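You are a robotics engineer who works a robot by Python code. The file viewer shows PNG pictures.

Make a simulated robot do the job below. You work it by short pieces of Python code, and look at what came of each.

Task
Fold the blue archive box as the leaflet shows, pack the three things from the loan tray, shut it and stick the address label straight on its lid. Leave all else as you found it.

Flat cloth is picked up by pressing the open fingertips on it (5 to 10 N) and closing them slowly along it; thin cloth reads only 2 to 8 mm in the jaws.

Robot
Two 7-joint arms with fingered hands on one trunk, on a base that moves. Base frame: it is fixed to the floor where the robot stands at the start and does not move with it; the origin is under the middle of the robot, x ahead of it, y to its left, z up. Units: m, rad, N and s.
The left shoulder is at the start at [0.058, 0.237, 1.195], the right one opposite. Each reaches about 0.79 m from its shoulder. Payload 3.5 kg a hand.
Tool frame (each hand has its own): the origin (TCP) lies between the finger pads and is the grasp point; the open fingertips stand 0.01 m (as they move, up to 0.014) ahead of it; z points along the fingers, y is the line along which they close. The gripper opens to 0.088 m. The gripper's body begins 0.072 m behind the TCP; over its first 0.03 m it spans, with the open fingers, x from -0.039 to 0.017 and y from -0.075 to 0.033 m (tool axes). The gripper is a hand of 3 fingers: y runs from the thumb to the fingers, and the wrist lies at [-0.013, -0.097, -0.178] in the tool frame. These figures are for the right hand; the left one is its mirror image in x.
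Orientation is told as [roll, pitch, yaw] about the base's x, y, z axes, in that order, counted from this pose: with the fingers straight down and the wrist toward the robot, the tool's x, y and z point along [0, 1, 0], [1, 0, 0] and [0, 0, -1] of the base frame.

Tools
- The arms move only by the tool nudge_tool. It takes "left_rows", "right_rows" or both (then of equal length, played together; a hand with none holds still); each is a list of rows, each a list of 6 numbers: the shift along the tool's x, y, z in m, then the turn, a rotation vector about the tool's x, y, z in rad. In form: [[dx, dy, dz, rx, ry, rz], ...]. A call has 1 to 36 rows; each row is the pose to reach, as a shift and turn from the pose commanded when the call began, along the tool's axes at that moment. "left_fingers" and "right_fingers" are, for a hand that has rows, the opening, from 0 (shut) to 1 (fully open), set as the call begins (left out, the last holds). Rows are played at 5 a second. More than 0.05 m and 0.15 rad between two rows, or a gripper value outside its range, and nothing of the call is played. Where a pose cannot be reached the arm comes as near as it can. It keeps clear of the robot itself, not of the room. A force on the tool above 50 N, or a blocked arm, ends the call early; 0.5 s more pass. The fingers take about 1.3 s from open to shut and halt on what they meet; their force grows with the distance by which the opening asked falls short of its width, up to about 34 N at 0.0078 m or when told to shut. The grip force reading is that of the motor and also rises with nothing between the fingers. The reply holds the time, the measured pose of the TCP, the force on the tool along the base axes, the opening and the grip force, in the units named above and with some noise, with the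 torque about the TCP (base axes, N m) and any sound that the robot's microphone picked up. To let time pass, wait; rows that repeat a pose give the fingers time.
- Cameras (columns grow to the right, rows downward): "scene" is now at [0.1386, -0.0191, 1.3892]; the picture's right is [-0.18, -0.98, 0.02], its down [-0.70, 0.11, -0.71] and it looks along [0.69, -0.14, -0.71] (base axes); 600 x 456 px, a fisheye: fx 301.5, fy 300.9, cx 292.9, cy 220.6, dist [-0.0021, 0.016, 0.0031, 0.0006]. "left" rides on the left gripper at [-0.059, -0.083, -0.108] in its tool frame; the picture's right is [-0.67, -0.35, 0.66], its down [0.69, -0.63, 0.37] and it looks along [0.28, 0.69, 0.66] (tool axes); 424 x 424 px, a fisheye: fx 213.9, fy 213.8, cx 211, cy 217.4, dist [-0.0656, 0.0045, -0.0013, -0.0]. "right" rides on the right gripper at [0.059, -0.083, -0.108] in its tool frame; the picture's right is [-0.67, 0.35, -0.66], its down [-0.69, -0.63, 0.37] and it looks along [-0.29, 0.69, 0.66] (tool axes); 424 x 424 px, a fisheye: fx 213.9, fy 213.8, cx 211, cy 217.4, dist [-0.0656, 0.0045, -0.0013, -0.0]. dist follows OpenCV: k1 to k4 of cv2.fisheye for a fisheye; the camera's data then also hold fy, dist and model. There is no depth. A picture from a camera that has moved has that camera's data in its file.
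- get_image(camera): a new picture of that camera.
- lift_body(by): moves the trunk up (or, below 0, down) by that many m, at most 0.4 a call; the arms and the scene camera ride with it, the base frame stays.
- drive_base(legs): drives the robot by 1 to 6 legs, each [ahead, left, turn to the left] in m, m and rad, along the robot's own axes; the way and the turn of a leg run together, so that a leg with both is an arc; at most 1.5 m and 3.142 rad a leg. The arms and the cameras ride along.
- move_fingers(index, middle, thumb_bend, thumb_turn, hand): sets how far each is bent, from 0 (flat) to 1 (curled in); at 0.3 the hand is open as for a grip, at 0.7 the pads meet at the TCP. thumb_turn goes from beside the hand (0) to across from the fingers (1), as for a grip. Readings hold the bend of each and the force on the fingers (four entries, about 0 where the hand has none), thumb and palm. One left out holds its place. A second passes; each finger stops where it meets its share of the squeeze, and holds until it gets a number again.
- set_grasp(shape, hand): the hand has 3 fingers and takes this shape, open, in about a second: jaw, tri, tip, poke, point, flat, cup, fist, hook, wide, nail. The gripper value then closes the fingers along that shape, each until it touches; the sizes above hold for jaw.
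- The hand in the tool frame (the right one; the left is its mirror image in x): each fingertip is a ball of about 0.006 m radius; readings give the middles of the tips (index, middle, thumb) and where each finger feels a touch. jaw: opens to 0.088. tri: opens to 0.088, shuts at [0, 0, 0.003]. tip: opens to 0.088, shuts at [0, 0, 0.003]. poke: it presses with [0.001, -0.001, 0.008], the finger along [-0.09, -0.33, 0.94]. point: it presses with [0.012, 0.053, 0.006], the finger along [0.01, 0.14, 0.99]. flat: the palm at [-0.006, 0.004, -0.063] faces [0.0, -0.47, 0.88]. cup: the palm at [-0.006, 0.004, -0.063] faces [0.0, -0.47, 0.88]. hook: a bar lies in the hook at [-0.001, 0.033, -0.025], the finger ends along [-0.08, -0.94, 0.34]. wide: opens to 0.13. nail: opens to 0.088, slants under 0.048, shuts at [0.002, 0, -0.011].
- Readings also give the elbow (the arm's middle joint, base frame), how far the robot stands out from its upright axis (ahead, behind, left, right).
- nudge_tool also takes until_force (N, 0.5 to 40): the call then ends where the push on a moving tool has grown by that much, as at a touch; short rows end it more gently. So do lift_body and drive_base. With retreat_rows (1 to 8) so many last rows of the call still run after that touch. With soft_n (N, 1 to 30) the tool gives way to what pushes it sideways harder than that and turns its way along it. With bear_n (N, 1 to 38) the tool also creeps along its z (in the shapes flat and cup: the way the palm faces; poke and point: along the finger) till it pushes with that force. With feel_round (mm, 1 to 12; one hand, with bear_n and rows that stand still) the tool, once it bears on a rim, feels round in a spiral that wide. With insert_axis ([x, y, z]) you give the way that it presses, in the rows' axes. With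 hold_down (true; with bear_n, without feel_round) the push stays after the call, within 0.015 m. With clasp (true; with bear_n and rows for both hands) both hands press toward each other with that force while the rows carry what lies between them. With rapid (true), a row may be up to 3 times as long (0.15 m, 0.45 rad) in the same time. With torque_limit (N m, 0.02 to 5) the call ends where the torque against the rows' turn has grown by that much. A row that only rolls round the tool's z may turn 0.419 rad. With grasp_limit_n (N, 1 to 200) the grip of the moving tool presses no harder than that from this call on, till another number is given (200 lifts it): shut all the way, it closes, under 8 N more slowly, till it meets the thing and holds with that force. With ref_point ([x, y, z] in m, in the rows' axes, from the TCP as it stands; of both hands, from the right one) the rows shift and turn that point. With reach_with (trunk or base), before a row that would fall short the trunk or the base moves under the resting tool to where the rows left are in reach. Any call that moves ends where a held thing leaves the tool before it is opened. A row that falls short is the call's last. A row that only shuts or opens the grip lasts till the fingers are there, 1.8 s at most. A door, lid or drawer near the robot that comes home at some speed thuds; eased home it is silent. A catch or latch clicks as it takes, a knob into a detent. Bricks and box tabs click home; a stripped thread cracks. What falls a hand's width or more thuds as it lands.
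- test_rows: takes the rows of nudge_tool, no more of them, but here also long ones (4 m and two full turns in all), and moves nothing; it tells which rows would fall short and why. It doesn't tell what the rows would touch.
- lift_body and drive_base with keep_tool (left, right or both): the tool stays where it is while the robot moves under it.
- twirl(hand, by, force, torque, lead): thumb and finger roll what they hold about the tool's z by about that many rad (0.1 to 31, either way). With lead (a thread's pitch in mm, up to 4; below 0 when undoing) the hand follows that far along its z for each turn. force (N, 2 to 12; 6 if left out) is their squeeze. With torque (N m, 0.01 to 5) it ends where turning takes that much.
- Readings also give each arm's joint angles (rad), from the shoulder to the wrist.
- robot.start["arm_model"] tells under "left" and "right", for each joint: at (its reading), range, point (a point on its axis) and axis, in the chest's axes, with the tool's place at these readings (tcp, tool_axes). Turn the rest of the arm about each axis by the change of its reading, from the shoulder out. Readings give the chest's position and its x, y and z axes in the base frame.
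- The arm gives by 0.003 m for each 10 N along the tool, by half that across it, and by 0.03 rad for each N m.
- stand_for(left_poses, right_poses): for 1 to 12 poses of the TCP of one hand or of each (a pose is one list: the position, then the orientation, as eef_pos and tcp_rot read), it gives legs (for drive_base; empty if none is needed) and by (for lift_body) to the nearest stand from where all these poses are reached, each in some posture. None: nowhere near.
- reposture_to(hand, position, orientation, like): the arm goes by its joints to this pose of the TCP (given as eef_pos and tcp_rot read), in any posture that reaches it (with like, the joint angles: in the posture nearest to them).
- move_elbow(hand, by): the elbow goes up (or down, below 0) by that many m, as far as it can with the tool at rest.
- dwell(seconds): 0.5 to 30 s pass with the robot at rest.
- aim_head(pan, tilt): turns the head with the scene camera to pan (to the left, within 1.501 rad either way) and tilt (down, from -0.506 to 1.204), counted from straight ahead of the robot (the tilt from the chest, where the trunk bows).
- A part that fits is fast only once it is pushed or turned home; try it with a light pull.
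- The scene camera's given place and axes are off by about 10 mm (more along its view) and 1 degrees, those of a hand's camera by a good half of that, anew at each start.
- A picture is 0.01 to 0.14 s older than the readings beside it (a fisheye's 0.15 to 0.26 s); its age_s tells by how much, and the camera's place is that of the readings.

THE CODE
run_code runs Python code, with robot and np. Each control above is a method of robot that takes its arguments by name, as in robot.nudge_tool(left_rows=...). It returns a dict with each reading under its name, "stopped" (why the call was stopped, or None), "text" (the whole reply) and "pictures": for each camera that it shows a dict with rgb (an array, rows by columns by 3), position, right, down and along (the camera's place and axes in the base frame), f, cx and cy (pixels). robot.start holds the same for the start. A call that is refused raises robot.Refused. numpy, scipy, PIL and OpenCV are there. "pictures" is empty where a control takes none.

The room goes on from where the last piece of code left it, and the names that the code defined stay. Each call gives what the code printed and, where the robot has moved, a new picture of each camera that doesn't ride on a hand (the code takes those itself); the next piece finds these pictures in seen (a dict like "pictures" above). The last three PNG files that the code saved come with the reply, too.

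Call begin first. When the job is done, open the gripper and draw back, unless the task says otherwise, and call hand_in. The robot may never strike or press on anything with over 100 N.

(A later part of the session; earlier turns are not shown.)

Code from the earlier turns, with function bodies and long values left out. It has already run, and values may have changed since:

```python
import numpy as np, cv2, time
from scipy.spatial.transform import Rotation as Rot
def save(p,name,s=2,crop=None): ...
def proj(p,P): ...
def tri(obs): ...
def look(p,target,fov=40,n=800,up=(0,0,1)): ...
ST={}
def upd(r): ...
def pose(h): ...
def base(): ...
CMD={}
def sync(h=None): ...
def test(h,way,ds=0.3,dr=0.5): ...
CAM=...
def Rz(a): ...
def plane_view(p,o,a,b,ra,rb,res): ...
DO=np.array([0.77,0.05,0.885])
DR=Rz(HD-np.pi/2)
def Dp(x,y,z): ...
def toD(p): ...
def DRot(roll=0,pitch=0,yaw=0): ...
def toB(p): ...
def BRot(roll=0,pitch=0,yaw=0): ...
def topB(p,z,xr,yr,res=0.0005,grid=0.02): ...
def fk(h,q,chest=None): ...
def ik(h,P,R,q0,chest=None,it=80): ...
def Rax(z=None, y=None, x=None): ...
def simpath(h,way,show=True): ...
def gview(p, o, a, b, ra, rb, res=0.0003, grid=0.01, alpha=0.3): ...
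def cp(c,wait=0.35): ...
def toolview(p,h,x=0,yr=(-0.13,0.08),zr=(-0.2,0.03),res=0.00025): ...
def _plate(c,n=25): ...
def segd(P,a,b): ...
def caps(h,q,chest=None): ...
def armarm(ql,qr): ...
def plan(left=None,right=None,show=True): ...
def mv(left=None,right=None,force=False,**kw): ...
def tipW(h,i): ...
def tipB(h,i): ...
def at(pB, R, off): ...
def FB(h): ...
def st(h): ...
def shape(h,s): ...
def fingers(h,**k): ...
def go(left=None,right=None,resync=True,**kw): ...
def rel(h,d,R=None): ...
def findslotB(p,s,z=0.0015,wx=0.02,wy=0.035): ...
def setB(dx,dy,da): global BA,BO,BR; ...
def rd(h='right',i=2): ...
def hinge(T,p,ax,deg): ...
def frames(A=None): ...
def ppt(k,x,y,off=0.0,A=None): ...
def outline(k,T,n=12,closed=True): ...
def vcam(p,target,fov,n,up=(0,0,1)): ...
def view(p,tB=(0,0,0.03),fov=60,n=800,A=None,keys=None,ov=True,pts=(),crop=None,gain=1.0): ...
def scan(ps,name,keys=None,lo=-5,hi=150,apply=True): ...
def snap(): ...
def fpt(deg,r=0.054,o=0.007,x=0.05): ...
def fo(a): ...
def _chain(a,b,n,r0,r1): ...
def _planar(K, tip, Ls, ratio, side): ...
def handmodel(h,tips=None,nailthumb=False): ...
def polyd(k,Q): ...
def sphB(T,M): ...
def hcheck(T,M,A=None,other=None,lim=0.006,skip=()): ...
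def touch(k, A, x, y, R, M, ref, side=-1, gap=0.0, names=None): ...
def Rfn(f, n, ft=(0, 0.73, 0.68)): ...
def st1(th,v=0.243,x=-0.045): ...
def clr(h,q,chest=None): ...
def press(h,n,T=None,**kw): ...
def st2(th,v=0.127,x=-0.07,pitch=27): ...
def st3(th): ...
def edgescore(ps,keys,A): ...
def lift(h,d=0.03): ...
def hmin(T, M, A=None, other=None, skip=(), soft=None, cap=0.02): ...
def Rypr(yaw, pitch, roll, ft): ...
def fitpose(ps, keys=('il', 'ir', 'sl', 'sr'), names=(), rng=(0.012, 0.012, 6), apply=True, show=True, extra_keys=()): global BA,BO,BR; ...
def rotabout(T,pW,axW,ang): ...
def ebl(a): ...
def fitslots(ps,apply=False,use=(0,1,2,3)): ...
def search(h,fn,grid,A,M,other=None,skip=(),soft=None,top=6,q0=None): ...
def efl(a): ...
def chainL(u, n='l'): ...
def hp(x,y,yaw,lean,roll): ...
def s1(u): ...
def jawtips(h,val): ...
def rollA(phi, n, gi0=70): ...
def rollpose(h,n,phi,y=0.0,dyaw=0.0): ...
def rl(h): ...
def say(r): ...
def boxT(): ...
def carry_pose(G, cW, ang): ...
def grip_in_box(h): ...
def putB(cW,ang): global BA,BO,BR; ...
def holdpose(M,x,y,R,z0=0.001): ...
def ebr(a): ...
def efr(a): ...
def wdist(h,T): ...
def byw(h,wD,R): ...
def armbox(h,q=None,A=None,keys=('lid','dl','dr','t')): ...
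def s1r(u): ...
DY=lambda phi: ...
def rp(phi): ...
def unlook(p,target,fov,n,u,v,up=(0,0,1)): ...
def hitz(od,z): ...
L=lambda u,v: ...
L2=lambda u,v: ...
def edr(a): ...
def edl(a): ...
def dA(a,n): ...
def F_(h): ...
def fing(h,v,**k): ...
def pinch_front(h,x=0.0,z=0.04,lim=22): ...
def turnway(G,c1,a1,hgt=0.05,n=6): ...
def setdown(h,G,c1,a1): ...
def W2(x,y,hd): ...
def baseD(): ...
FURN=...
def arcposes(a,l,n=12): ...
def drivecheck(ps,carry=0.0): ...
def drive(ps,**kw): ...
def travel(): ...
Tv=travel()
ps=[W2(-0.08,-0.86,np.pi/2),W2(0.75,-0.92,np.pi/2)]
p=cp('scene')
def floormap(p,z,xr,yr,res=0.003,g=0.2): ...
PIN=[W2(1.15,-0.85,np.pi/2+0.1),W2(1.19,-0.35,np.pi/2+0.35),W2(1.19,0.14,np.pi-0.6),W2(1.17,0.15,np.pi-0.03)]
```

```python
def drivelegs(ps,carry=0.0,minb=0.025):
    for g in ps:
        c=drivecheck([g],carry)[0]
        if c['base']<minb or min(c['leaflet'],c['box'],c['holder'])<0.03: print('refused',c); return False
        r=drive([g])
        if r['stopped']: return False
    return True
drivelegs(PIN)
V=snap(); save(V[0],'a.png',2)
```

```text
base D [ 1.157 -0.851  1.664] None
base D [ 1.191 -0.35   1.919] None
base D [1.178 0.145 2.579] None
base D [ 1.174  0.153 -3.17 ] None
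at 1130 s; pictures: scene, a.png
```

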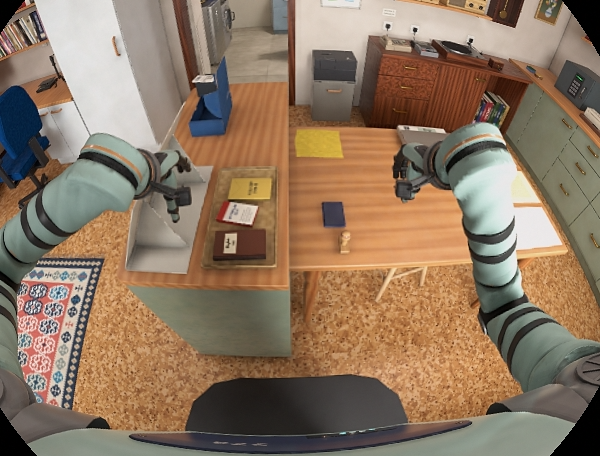

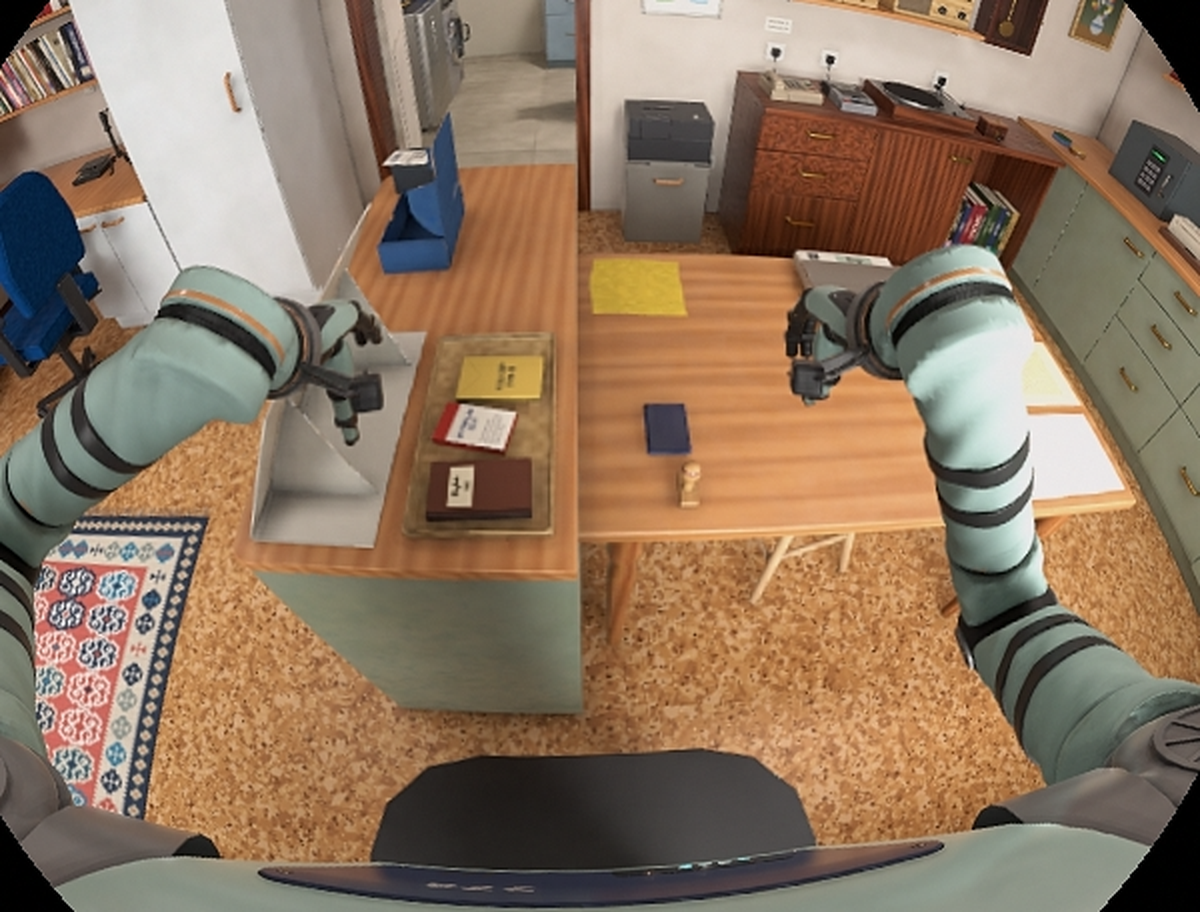

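```python
src='''
def aimcam(h,pos,target,yaw):
    # tool pose with the hand camera at pos, looking at target, nearest to the upright hand with D-yaw 'yaw'
    R=DRot(0,0,yaw); a=R@CAM[h][1][:,2]; a/=np.linalg.norm(a); d=np.array(target)-pos; d/=np.linalg.norm(d)
    ax=np.cross(a,d); R=Rot.from_rotvec(ax/np.linalg.norm(ax)*np.arccos(a@d)).as_matrix()@R
    return (pos-R@CAM[h][0],R)
'''
open('h28.py','w').write(src); exec(src)
Tl=(Dp(0.70,0.10,0.36),DRot(0,0,np.pi/2)); Tr=(Dp(0.70,0.45,0.33),DRot(0,-0.15,np.pi/2))
plan(left=Tl,right=Tr); print(wdist('left',Tl),wdist('right',Tr))
mv(left=Tl,right=Tr)
print(drivecheck([W2(1.10,0.17,np.pi-0.03)]))
drive([W2(1.10,0.17,np.pi-0.03)]); r=upd(robot.lift_body(by=-0.14)); sync(); print(toD(pose('left')[0]),toD(pose('right')[0]),clr('left',ST['left_joint angles']))
V=snap(); TV=[V[0],V[1]]
save(np.hstack([look(V[0],Dp(0.54,0.04,0.01),40,700),look(V[1],Dp(0.54,0.04,0.01),80,700)]),'a.png',1)
```

```text
left {'ik': 0.0, 'leaflet': 0.172, 'holder': 0.958, 'table': 0.388} q [ 1.19  0.62 -0.83  1.93  1.61 -2.28  2.08] elbow [ 0.86 -0.02  0.44]
right {'ik': 0.0, 'leaflet': 0.489, 'holder': 1.09, 'table': 0.406} q [ 0.49  0.56  0.04  2.09  1.24 -2.14  1.08] elbow [0.98 0.7  0.28]
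arm-arm 0.199
(0.387, array([0.797, 0.087, 0.538]), array([ 1.14 , -0.087,  0.491])) (0.344, array([0.823, 0.463, 0.492]), array([1.159, 0.391, 0.489]))
[{'leaflet': 0.137, 'holder': 0.898, 'box': 0.555, 'base': 0.036}]
base D [ 1.102  0.167 -3.177] None
[0.6285 0.118  0.2207] [0.6267 0.4678 0.1882] {'leaflet': np.float64(0.09800266638822151), 'holder': np.float64(0.858256281089191), 'table': np.float64(0.275376366057412)}
at 1138 s; pictures: scene, a.png
```

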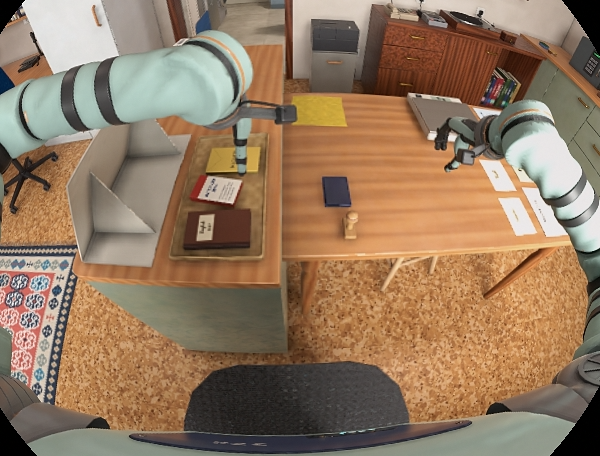

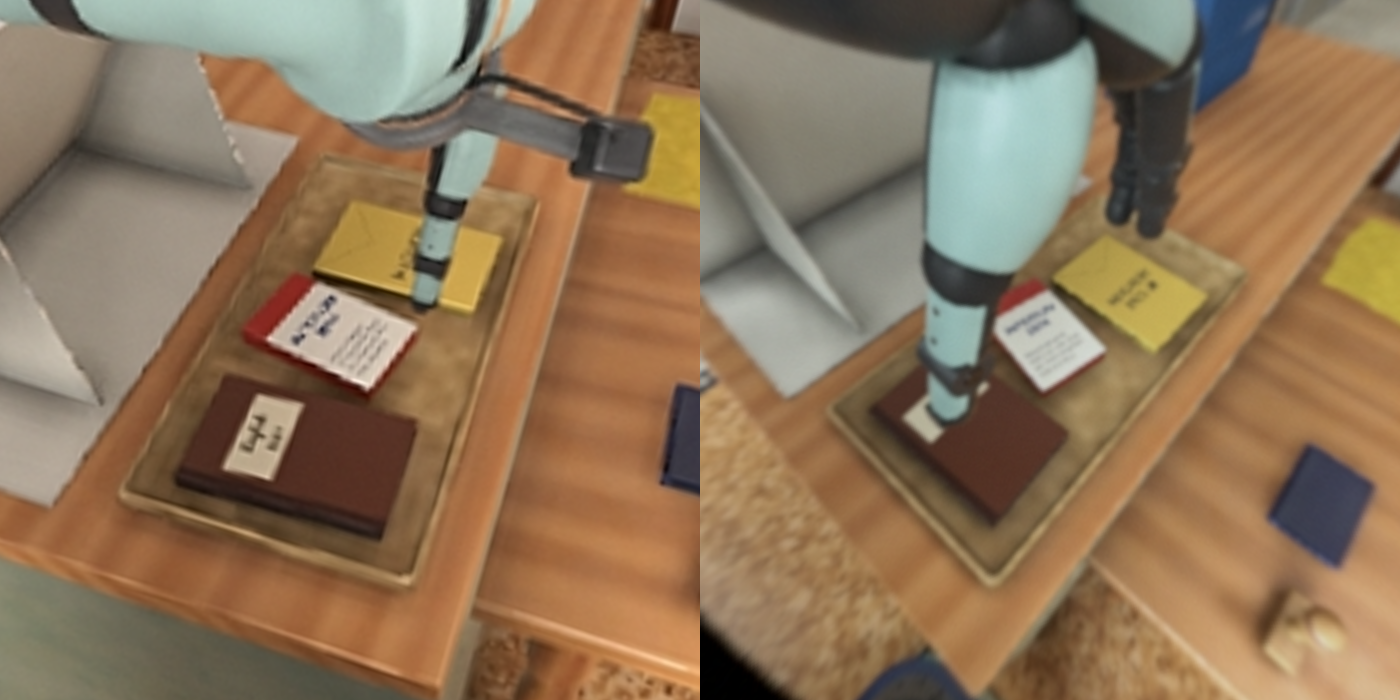

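```python
TV=[]
for P in ((0.68,0.12,0.11),(0.58,0.13,0.10),(0.48,0.13,0.10)):
    T=(Dp(*P),DRot(0,0.0,np.pi/2)); plan(left=T); mv(left=T,ds=0.03); TV.append(cp('left',0.5))
TV.append(cp('scene'))
def tD(p,z,xr=(0.30,0.76),yr=(-0.09,0.17),res=0.0005,g=0.02):
    im=plane_view(p,Dp(0,0,z),DR[:,0],DR[:,1],xr,yr,res).copy(); ov=im.copy()
    for x in np.arange(np.ceil(xr[0]/g)*g,xr[1],g):
        j=int(round((x-xr[0])/res)); cv2.line(ov,(j,0),(j,im.shape[0]),(255,255,0),1); cv2.putText(im,'%d'%round(x*1000),(j+2,12),0,0.33,(255,255,255),1)
    for y in np.arange(np.ceil(yr[0]/g)*g,yr[1],g):
        i=int(round((yr[1]-y)/res)); cv2.line(ov,(0,i),(im.shape[1],i),(255,255,0),1); cv2.putText(im,'%d'%round(y*1000),(2,i-2),0,0.33,(255,255,255),1)
    return (0.75*im+0.25*ov).astype(np.uint8)
save(np.vstack([tD(TV[0],0.015),tD(TV[1],0.015)]),'a.png',1); save(np.vstack([tD(TV[2],0.015),tD(TV[3],0.015)]),'b.png',1)
```

```text
left {'ik': 0.0, 'leaflet': 0.028, 'holder': 0.859, 'table': 0.162} q [ 1.42  0.77 -1.42  2.18  1.37 -1.88  2.39] elbow [ 0.77 -0.03  0.34]
arm-arm 0.19
near leaflet left 0.029
left {'ik': 0.0, 'leaflet': 0.013, 'holder': 0.79, 'table': 0.152} q [ 1.39  0.69 -1.36  1.78  1.27 -1.62  2.  ] elbow [ 0.76 -0.01  0.32]
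arm-arm 0.195
left {'ik': 0.0, 'leaflet': 0.013, 'holder': 0.79, 'table': 0.152} q [ 1.39  0.69 -1.36  1.78  1.27 -1.62  2.  ] elbow [ 0.76 -0.01  0.32]
arm-arm 0.195
Traceback (most recent call last):
  File "code184", line 3, in <module>
    T=(Dp(*P),DRot(0,0.0,np.pi/2)); plan(left=T); mv(left=T,ds=0.03); TV.append(cp('left',0.5))
                                                  ~~^^^^^^^^^^^^^^^^
RuntimeError: plan check failed
at 1143 s; pictures: scene
```

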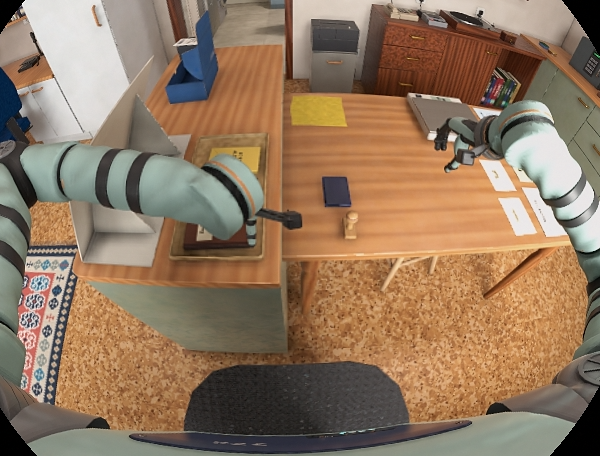

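```python
src='''
def robpose(h,w,pitch=-0.15,yaw=0.0):
    # hand pose by its wrist in the robot's frame (ahead,left,height over the desk)
    b=base(); s=1 if h=='left' else -1; Rt=Rz(b[2]-0.265)@DRot(0,pitch,-np.pi/2+yaw)
    return (np.array([b[0],b[1],0.885])+Rz(b[2])@np.array(w,float)-Rt@np.array([s*0.013,-0.097,-0.178]),Rt)
'''
open('h29.py','w').write(src); exec(src)
mv(left=(Dp(0.68,0.12,0.2),DRot(0,-0.1,np.pi/2)))
r=upd(robot.lift_body(by=0.14)); sync(); print(toD(pose('left')[0]))
wayL=[robpose('left',(0.31,0.25,0.52),-0.3),robpose('left',(0.18,0.48,0.48),-0.3),robpose('left',(0.08,0.5,0.38),-0.15)]
plan(left=wayL); print([toD(w[0]).round(2) for w in wayL],[wdist('left',w)[0] for w in wayL]); print(test('left',wayL))
```

```text
[0.6762 0.1196 0.3408]
left {'ik': 0.0, 'leaflet': 0.149, 'holder': 0.906, 'table': 0.306} q [ 1.44  2.49 -2.37  2.28  0.35 -0.04  1.03] elbow [ 1.22 -0.15  0.58]
arm-arm 0.219
[array([ 0.64, -0.05,  0.38]), array([ 0.76, -0.29,  0.34]), array([ 0.88, -0.31,  0.22])] [0.276, 0.289, 0.301]
every row is in reach
left fingertips at the last pose, as now bent (base frame): [[1.656, -0.026, 1.11], [1.659, -0.04, 1.109], [1.753, -0.008, 1.096]]
at 1148 s; pictures: scene
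```

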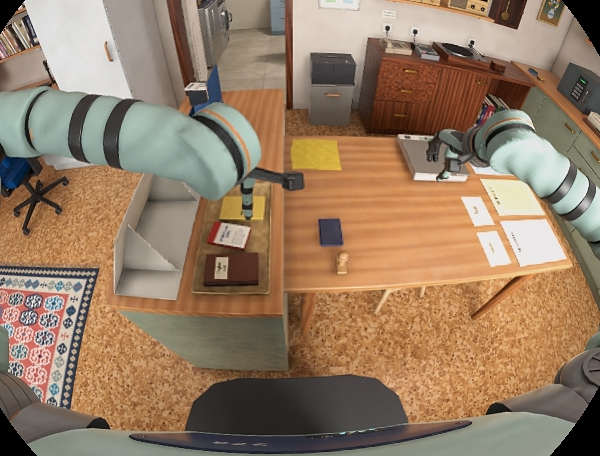

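```python
TL=robpose('left',(0.31,0.24,0.55),-0.9); plan(left=TL); print(toD(TL[0]),wdist('left',TL))
mv(left=TL); print(ST['left_joint angles'],toD(np.array(ST['left_elbow'])))
r=upd(robot.move_elbow(hand='left',by=-0.2)); say(r); print(ST['left_joint angles'],toD(np.array(ST['left_elbow'])),ST['stands out'])
print(drivecheck([W2(1.10,-0.03,np.pi-0.03)]))
```

```text
left {'ik': 0.0, 'leaflet': 0.256, 'holder': 0.941, 'table': 0.415} q [ 1.58  1.49 -1.42  2.36  0.57 -1.38  2.14] elbow [ 0.92 -0.16  0.59]
arm-arm 0.214
[ 0.5847 -0.0422  0.5153] (0.278, array([ 0.784, -0.062,  0.55 ]), array([ 1.059, -0.064,  0.51 ]))
[1.588, 1.503, -1.421, 2.368, 0.59, -1.389, 2.131] [ 0.9154 -0.3165  0.592 ]
[0.745, 1.016, -0.314, 2.334, 0.691, -1.583, 1.459] [ 0.8797 -0.2939  0.4026] [0.546, 0.257, 0.539, 0.576]
[{'leaflet': 0.191, 'holder': 0.89, 'box': 0.547, 'base': 0.038}]
at 1154 s; pictures: scene
```

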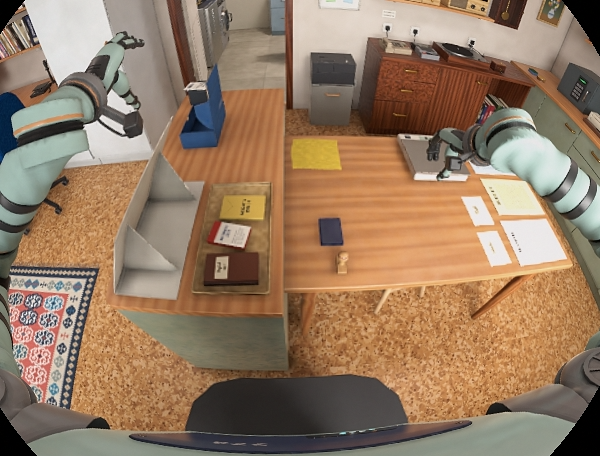

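```python
r=upd(robot.move_elbow(hand='left',by=-0.1)); 
drive([W2(1.105,-0.02,np.pi-0.03)]); r=upd(robot.lift_body(by=-0.13)); sync(); print(toD(pose('left')[0]),toD(pose('right')[0]),clr('left',ST['left_joint angles']))
TV=[]
for P in ((0.68,0.07,0.11),(0.58,0.06,0.10),(0.49,0.06,0.10)):
    T=(Dp(*P),DRot(0,0.0,np.pi/2)); plan(right=T); mv(right=T,ds=0.03,rf=1.0); TV.append(cp('right',0.5))
TV.append(cp('scene'))
def tD(p,z,xr=(0.30,0.76),yr=(-0.09,0.17),res=0.0005,g=0.02):
    im=plane_view(p,Dp(0,0,z),DR[:,0],DR[:,1],xr,yr,res).copy(); ov=im.copy()
    for x in np.arange(np.ceil(xr[0]/g)*g,xr[1],g):
        j=int(round((x-xr[0])/res)); cv2.line(ov,(j,0),(j,im.shape[0]),(255,255,0),1); cv2.putText(im,'%d'%round(x*1000),(j+2,12),0,0.33,(255,255,255),1)
    for y in np.arange(np.ceil(yr[0]/g)*g,yr[1],g):
        i=int(round((yr[1]-y)/res)); cv2.line(ov,(0,i),(im.shape[1],i),(255,255,0),1); cv2.putText(im,'%d'%round(y*1000),(2,i-2),0,0.33,(255,255,255),1)
    return (0.75*im+0.25*ov).astype(np.uint8)
save(np.vstack([tD(TV[0],0.015),tD(TV[1],0.015)]),'a.png',1); save(np.vstack([tD(TV[2],0.015),tD(TV[3],0.015)]),'b.png',1)
```

```text
base D [ 1.101 -0.015 -3.175] None
[ 0.5903 -0.2257  0.3882] [0.6291 0.2826 0.198 ] {'leaflet': np.float64(0.08779426791441515), 'holder': np.float64(0.9048237798951446), 'table': np.float64(0.14007636498460813)}
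right {'ik': 0.0, 'leaflet': 0.154, 'holder': 0.871, 'table': 0.162} q [ 1.01  0.69 -1.05  2.15  1.27 -2.08  2.1 ] elbow [0.81 0.51 0.25]
arm-arm 0.216
right {'ik': 0.0, 'leaflet': 0.137, 'holder': 0.771, 'table': 0.152} q [ 1.08  0.59 -1.01  1.74  1.14 -1.77  1.74] elbow [0.79 0.48 0.25]
arm-arm 0.213
right {'ik': 0.0, 'leaflet': 0.133, 'holder': 0.685, 'table': 0.152} q [ 1.2   0.46 -0.98  1.28  1.09 -1.5   1.42] elbow [0.77 0.43 0.27]
arm-arm 0.227
at 1169 s; pictures: scene, a.png, b.png
```

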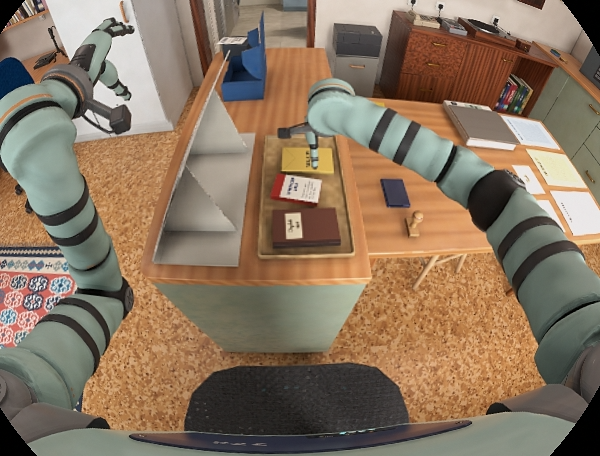

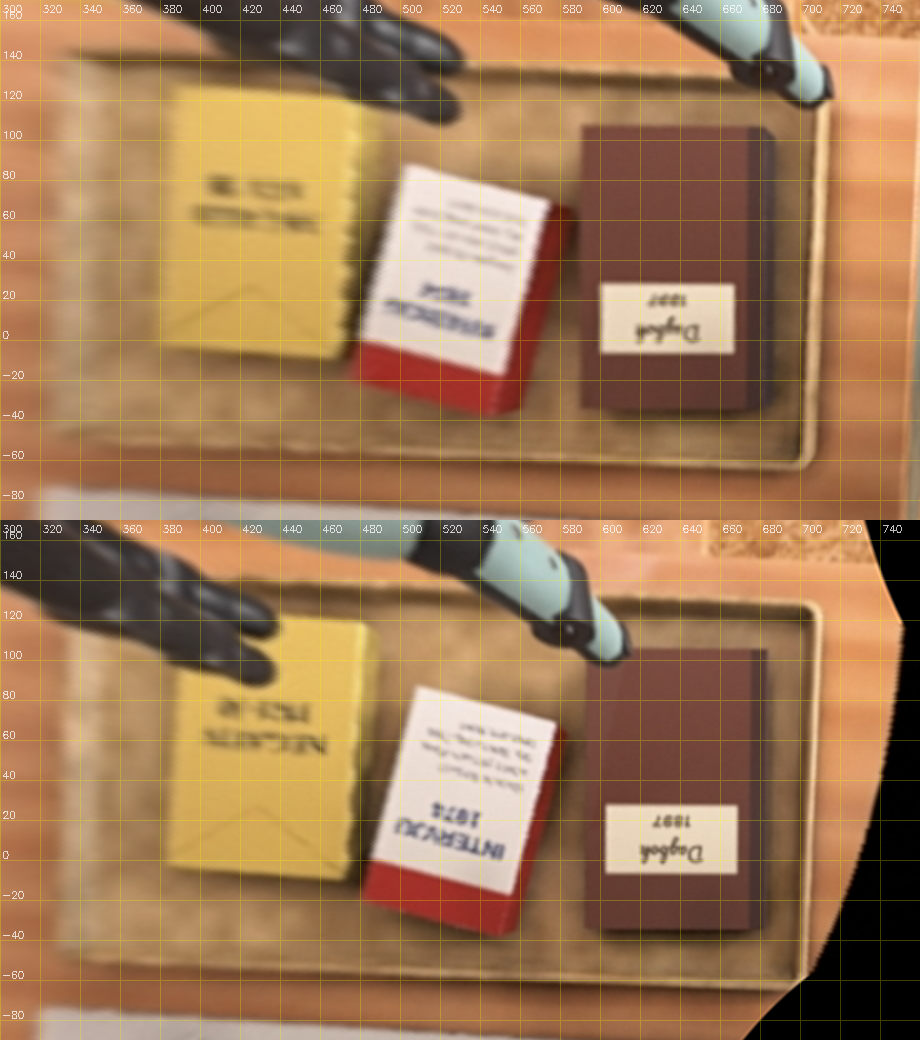

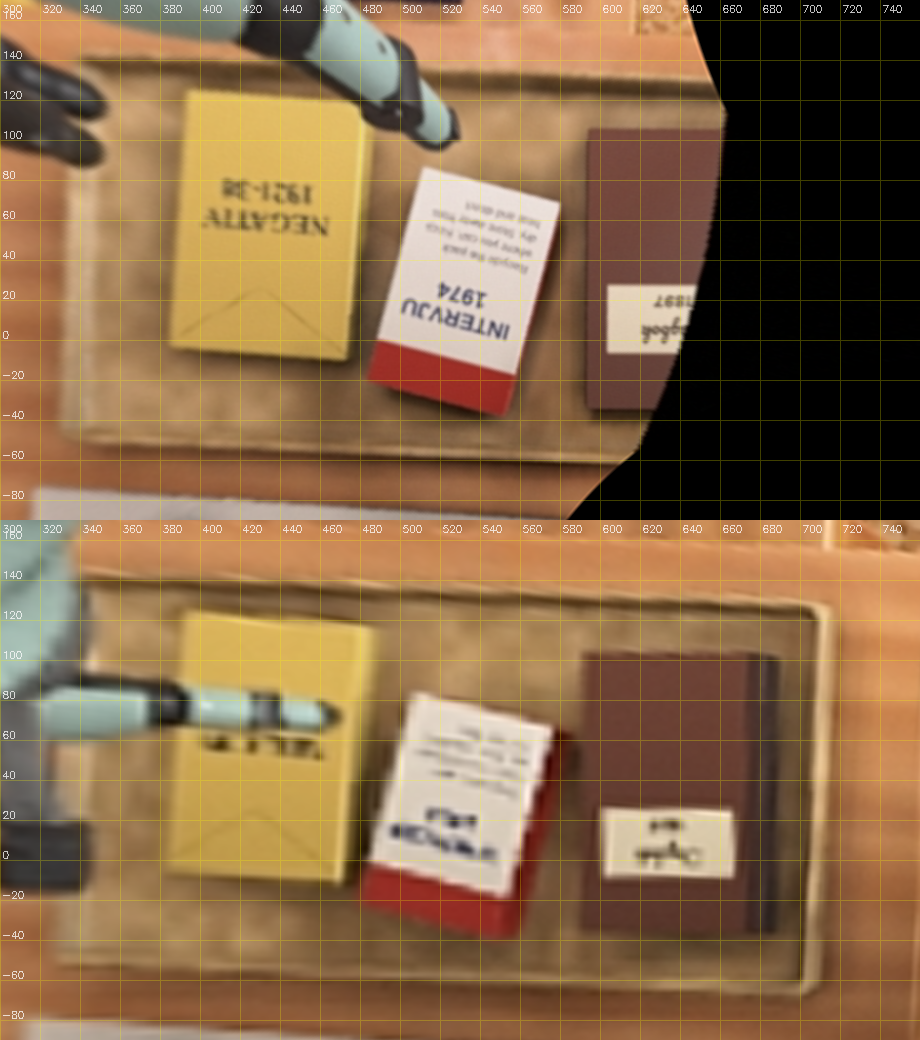

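```python
def triD(obs,z=0.015,xr=0.30,yt=0.17,res=0.0005):
    o=[]
    for i,u,v in obs:
        uv=proj(TV[i],Dp(xr+u*res,yt-v*res,z)); o.append((TV[i],uv[0],uv[1]))
    X,e=tri(o); return toD(X).round(4),(e*1000).round(1)
for n,obs in dict(r1=[(0,404,164),(1,416,167),(2,424,167)],r2=[(0,551,200),(1,556,201),(2,560,203)],r3=[(0,504,375),(1,511,374),(2,516,375)],r4=[(0,347,378),(1,362,378),(2,369,379)],
   b1=[(0,582,126),(1,585,128),(2,587,129)],bl=[(0,601,283),(1,606,285),(2,608,285)],bl2=[(0,600,353),(1,605,353),(2,607,353)],bl3=[(0,735,284),(1,738,285)],
   y1=[(0,175,86),(2,187,90)],y2=[(0,157,343),(1,168,344),(2,170,345)],y3=[(0,338,359),(1,346,359),(2,347,359)]).items(): print(n,triD(obs))
save(np.vstack([tD(TV[0],0.019,(0.46,0.72),(-0.07,0.13),0.0003,0.01)[:, :],tD(TV[1],0.019,(0.46,0.72),(-0.07,0.13),0.0003,0.01)]),'a.png',1)
save(look(TV[0],Dp(0.62,0.04,0.01),60,900),'b.png',1)
```

```text
r1 (array([0.5153, 0.0832, 0.0243]), array([1.4, 0.6, 0.8]))
r2 (array([0.58  , 0.0679, 0.0193]), array([0.9, 0.1, 0.9]))
r3 (array([ 0.5589, -0.0166,  0.0213]), array([0.2, 0.2, 0.3]))
r4 (array([ 0.4906, -0.0178,  0.0262]), array([0.8, 0.7, 0.6]))
b1 (array([0.5933, 0.1051, 0.0172]), array([0.9, 0.2, 0.7]))
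bl (array([0.6038, 0.0274, 0.0184]), array([0.9, 0.5, 0.4]))
bl2 (array([ 0.6033, -0.0063,  0.0186]), array([0.3, 0.4, 0.2]))
bl3 (array([0.669 , 0.0275, 0.0177]), array([0.3, 0.3]))
y1 (array([0.3972, 0.1234, 0.0195]), array([1., 1.]))
y2 (array([ 0.3919, -0.0018,  0.0214]), array([0.9, 0.7, 0.7]))
y3 (array([ 0.4764, -0.0092,  0.0195]), array([0.5, 0.7, 0.3]))
at 1169 s; pictures: a.png, b.png
```

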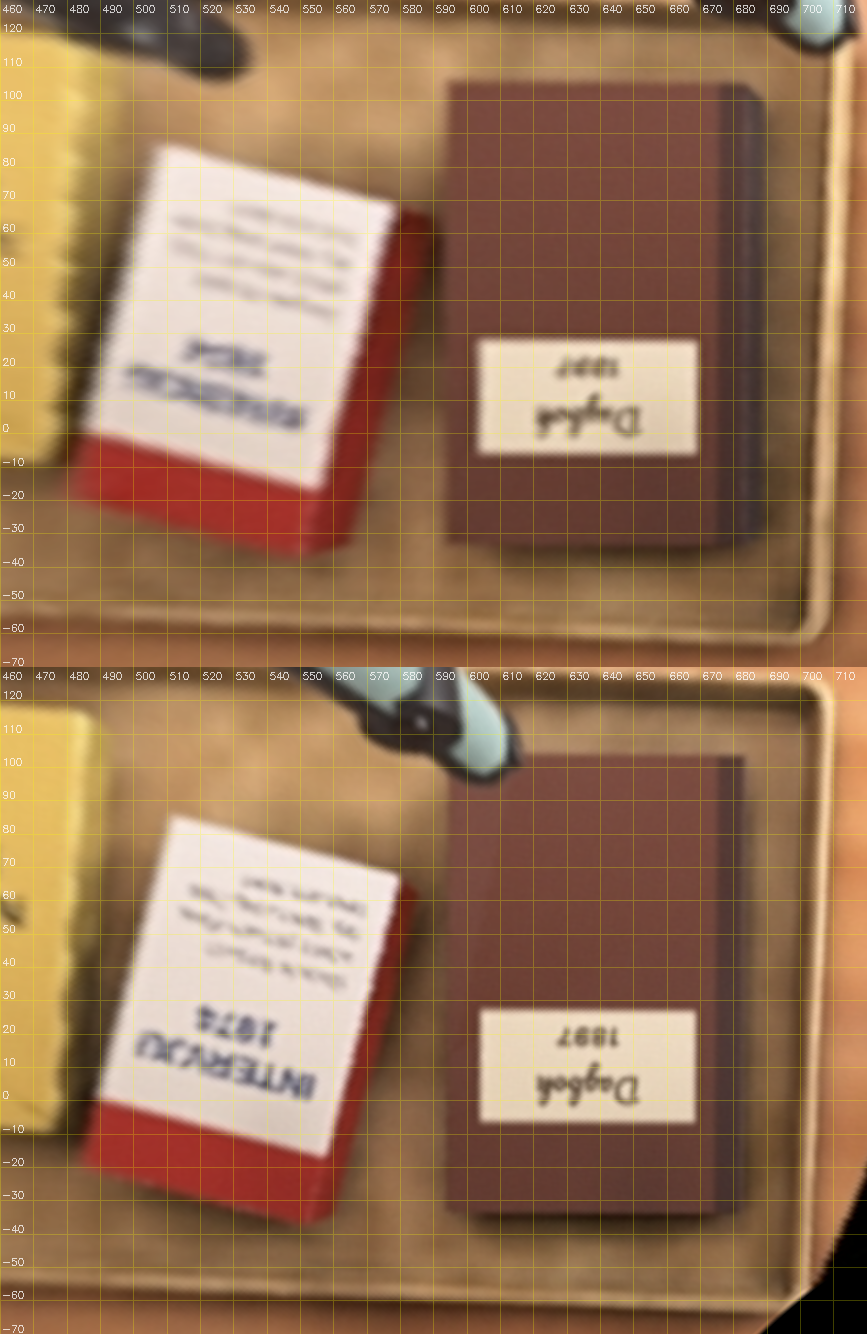

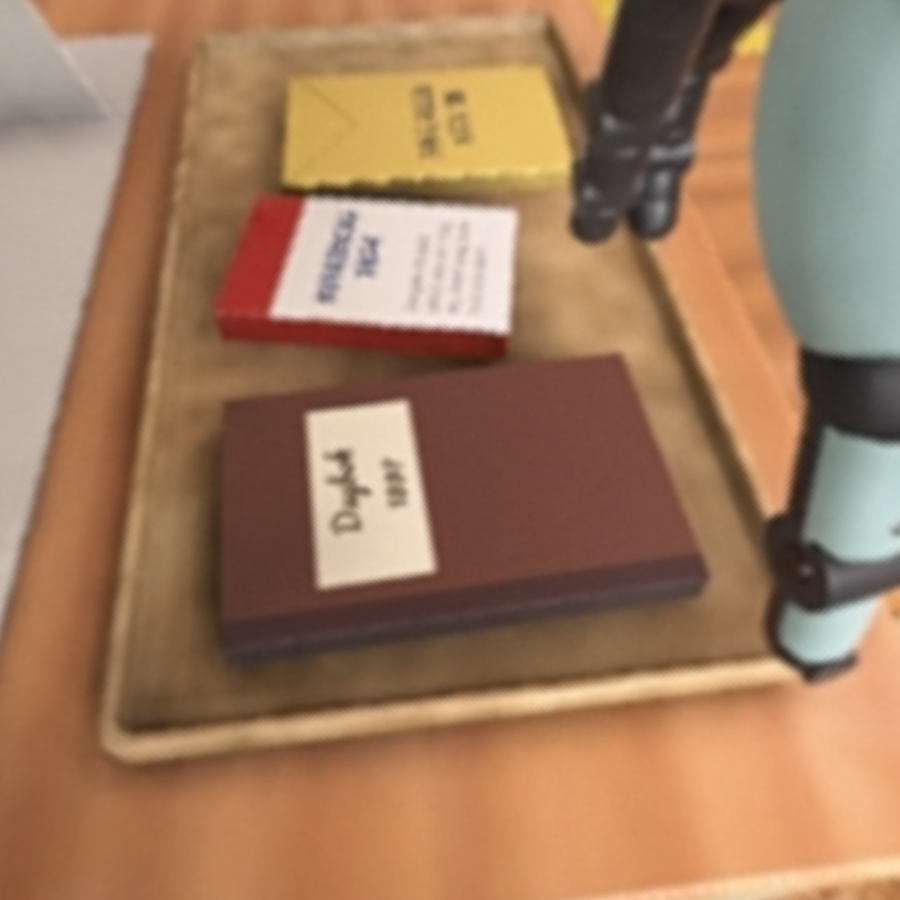

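```python
T=(Dp(0.6385,0.035,0.07),DRot(0,0,np.pi/2)); mv(right=T)
shape('right','wide'); print(ST['right_fingertips'],ST['right_width'])
for v in (0.85,0.76,0.68):
    fing('right',v,hold=4); print(v,ST['right_fingertips'],ST['right_width'],ST['right_bend'])
fing('right',0.76,hold=4)
V=snap(); M_=handmodel('right')
def handov(p,h,M,fov=30,n=700,off=(0,0,-0.03)):
    T=pose(h); tg=T[0]+T[1]@np.array(off); im=look(p,tg,fov,n).copy(); pr=vcam(p,tg,fov,n); W=M[0]@T[1].T+T[0]
    for w,r in zip(W,M[1]):
        u=pr(w); k=r/np.linalg.norm(w-p['position'])/np.tan(np.radians(fov/2))*n/2; cv2.circle(im,(int(u[0]),int(u[1])),int(k),(255,255,0),1)
    return im
print(M_[0][np.isin(M_[2],['ix','md','ixtip','mdtip'])][:,1].max(),M_[0][np.isin(M_[2],['th','thtip','thenar'])][:,1].min())
save(np.hstack([handov(V[0],'right',M_,25),handov(V[2],'right',M_,100,off=(0,0,-0.01))]),'a.png',1)
```

```text
[[0.0052, 0.0697, -0.0107], [-0.0089, 0.0703, -0.0114], [-0.0006, -0.0698, -0.0121]] 0.1277
0.85 [[0.005, 0.0606, -0.0036], [-0.0098, 0.062, -0.0036], [0.0004, -0.0616, -0.0045]] 0.1096 [0.22, 0.22, 0.0, 1.0]
0.76 [[0.0056, 0.0551, -0.0001], [-0.0094, 0.0549, -0.0004], [-0.0004, -0.0562, -0.0027]] 0.0994 [0.27, 0.27, 0.1, 0.98]
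0.68 [[0.0058, 0.0459, 0.0025], [-0.0094, 0.0497, 0.0031], [0.0004, -0.0497, 0.001]] 0.0875 [0.32, 0.3, 0.3, 0.97]
0.061129115151299804 -0.05873600447310755
at 1181 s; pictures: scene, a.png
```

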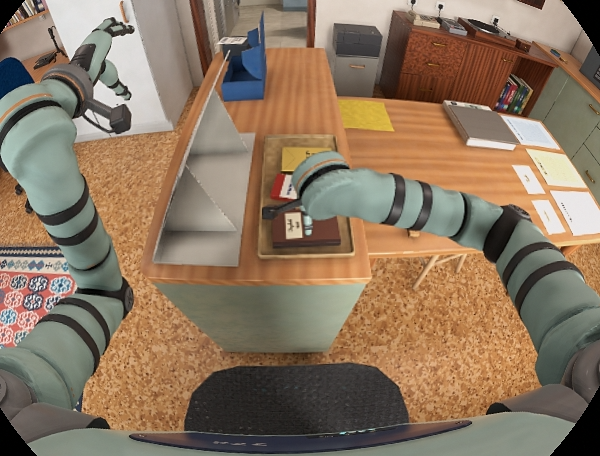

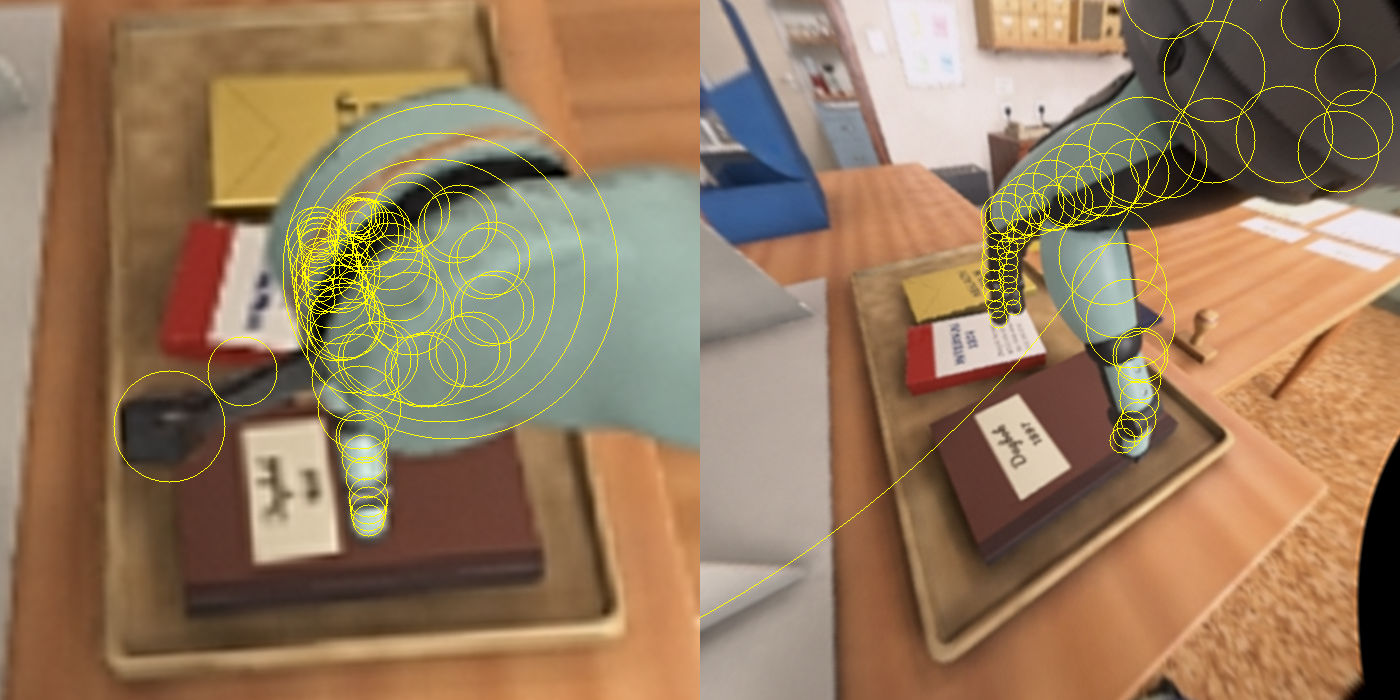

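```python
def rT(h): print(h,'tcp',toD(pose(h)[0]),'tips',[toD(tipW(h,i)).round(4).tolist() for i in range(3)],'F',(DR.T@np.array(ST[h+'_ft_force'])).round(1),'ff',np.array(ST[h+'_finger forces'])[[0,1,4]],'w',ST[h+'_width'],ST[h+'_grasp_force'])
R_=DRot(0,0,np.pi/2-0.005)
mv(right=(Dp(0.638,0.035,0.034),R_),ds=0.012); rT('right')
p=cp('right',0.5); save(look(p,Dp(0.638,0.035,0.015),90,800),'a.png',1)
r=go(right=(Dp(0.638,0.035,0.0),R_),ds=0.003,until_force=2.5,resync=False); rT('right')
p=cp('right',0.5); save(look(p,Dp(0.638,0.035,0.015),90,800),'b.png',1)
```

```text
right tcp [0.6365 0.0367 0.0322] tips [[0.5853, 0.0323, 0.0318], [0.58, 0.0455, 0.0315], [0.6914, 0.0368, 0.034]] F [-0.5 -0.3  0.2] ff [0.1 0.  0. ] w 0.0971 0.1
STOP: stopped in row 11 (right hand): the force on the tool changed by as much as was asked; the commanded pose now lies on the row's line, as far along as the tool got | right joints allow a turn about the tool's z of: [1.222, -5.236] / stopped in row 11 (right hand): the force on the tool changed by as much as was asked; the commanded pose now lies on the row's line, as far along as the tool got
right tcp [0.6364 0.0384 0.0068] tips [[0.5807, 0.0339, 0.0071], [0.58, 0.0474, 0.0061], [0.6913, 0.0385, 0.0086]] F [-0.4  0.2  0. ] ff [0.1 0.3 0. ] w 0.1008 0.1
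at 1188 s; pictures: scene, a.png, b.png
```

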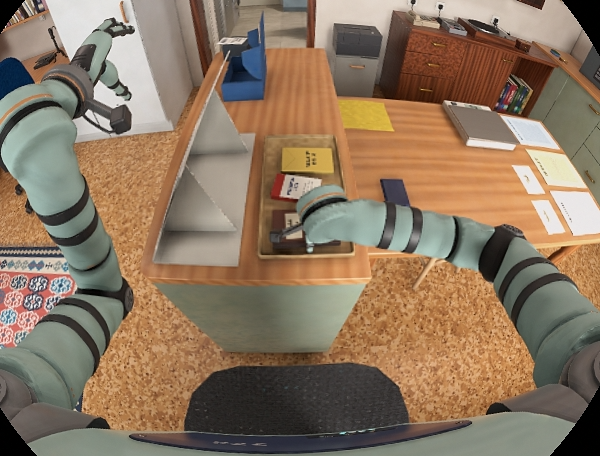

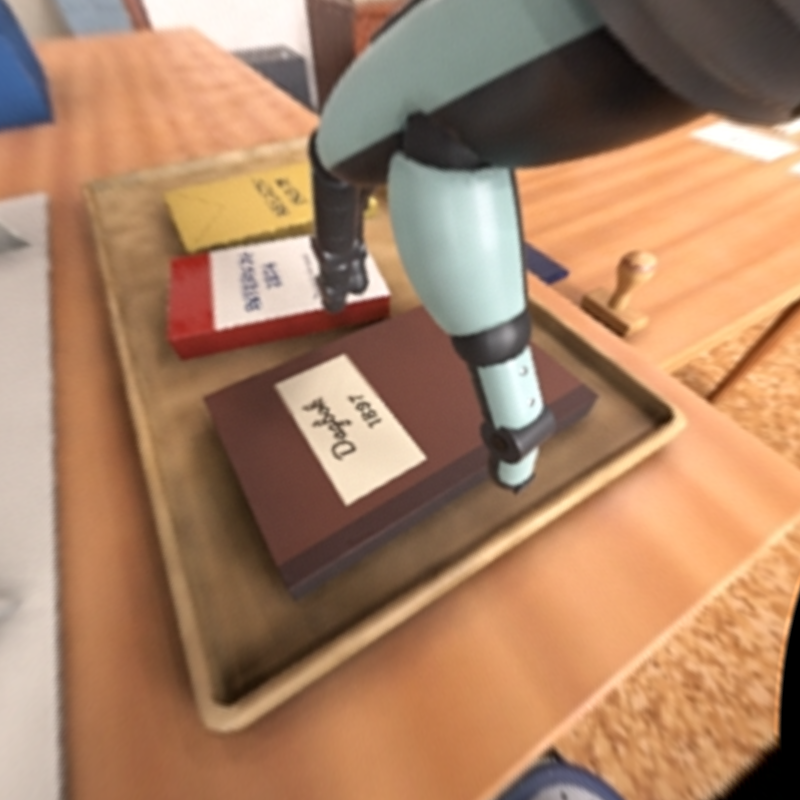

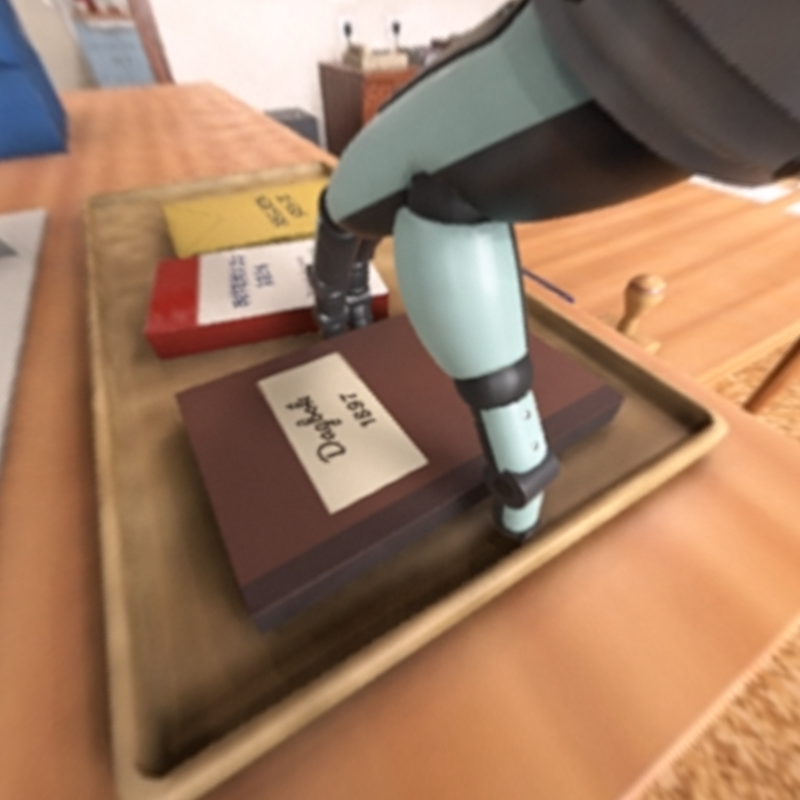

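```python
go(right=(Dp(0.638,0.034,0.0108),R_),ds=0.003,resync=False,hold=1); rT('right')
r=fing('right',0.45,hold=8,grasp_limit_n=20); say(r); rT('right')
r=go(right=(CMD['right'][0]+[0,0,0.03],R_),ds=0.006,resync=False,hold=2); say(r); rT('right')
p=cp('right',0.5); save(look(p,pose('right')[0],90,800),'b.png',1)
```

```text
right tcp [0.6385 0.0338 0.0115] tips [[0.5828, 0.0293, 0.0118], [0.582, 0.0428, 0.0108], [0.6934, 0.0339, 0.0133]] F [0.4 0.2 0.6] ff [0.2 0.  0.3] w 0.1007 0.2
right tcp [0.6383 0.034  0.0123] tips [[0.5888, 0.0286, 0.0099], [0.5904, 0.0442, 0.01], [0.6895, 0.0336, 0.0113]] F [-0.8 -0.4  4.3] ff [13.8  7.6 20. ] w 0.0859 20.0
right tcp [0.6377 0.0333 0.0395] tips [[0.5891, 0.0279, 0.037], [0.5898, 0.0436, 0.0373], [0.6884, 0.0331, 0.038]] F [ 1.2 -0.  -0.9] ff [12.5  7.7 19.2] w 0.0857 20.0
at 1196 s; pictures: scene, b.png
```

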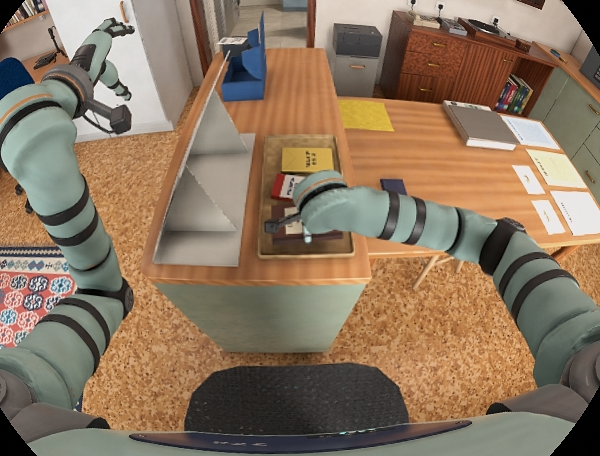

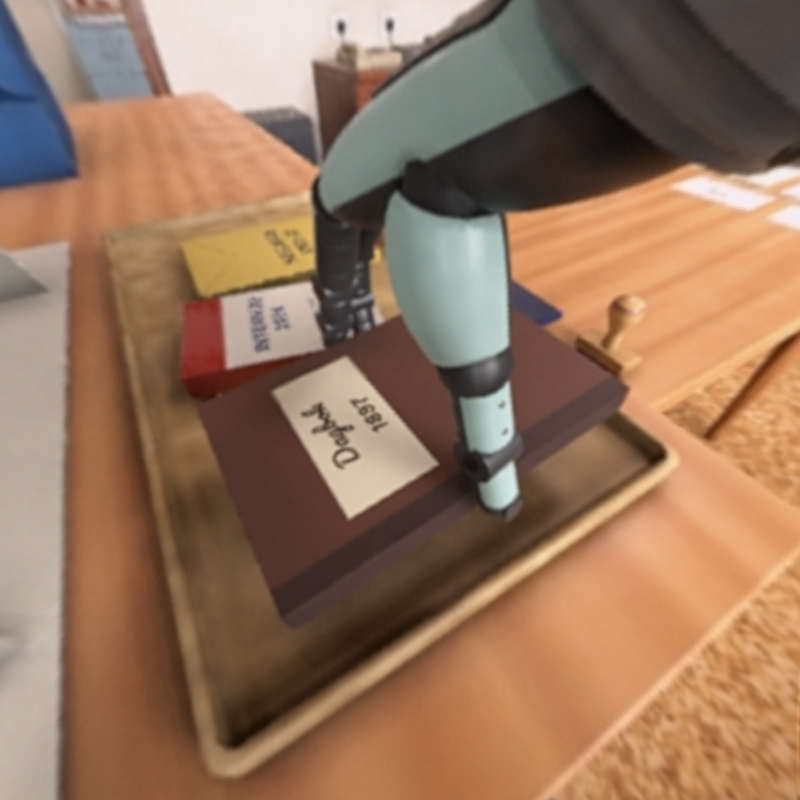

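```python
def toolv(p,h,z=0.0,xr=(-0.09,0.09),yr=(-0.075,0.075),res=0.0003):
    P,R=pose(h); return plane_view(p,P+R[:,2]*z,-R[:,0],R[:,1],xr,yr,res)
i0=toolv(p,'right',-0.006)
r=upd(robot.dwell(seconds=15)); say(r); rT('right')
p1=cp('right'); i1=toolv(p1,'right',-0.006)
save(np.hstack([i0,i1,np.abs(i0.astype(int)-i1).clip(0,85)*3]),'a.png',0.8)
```

```text
right tcp [0.6377 0.0331 0.0396] tips [[0.5861, 0.0292, 0.0384], [0.5874, 0.0435, 0.0367], [0.6863, 0.032, 0.0371]] F [ 0.6 -0.6 -1.2] ff [11.8 10.2 21.4] w 0.0873 19.8
at 1213 s; pictures: scene, a.png
```

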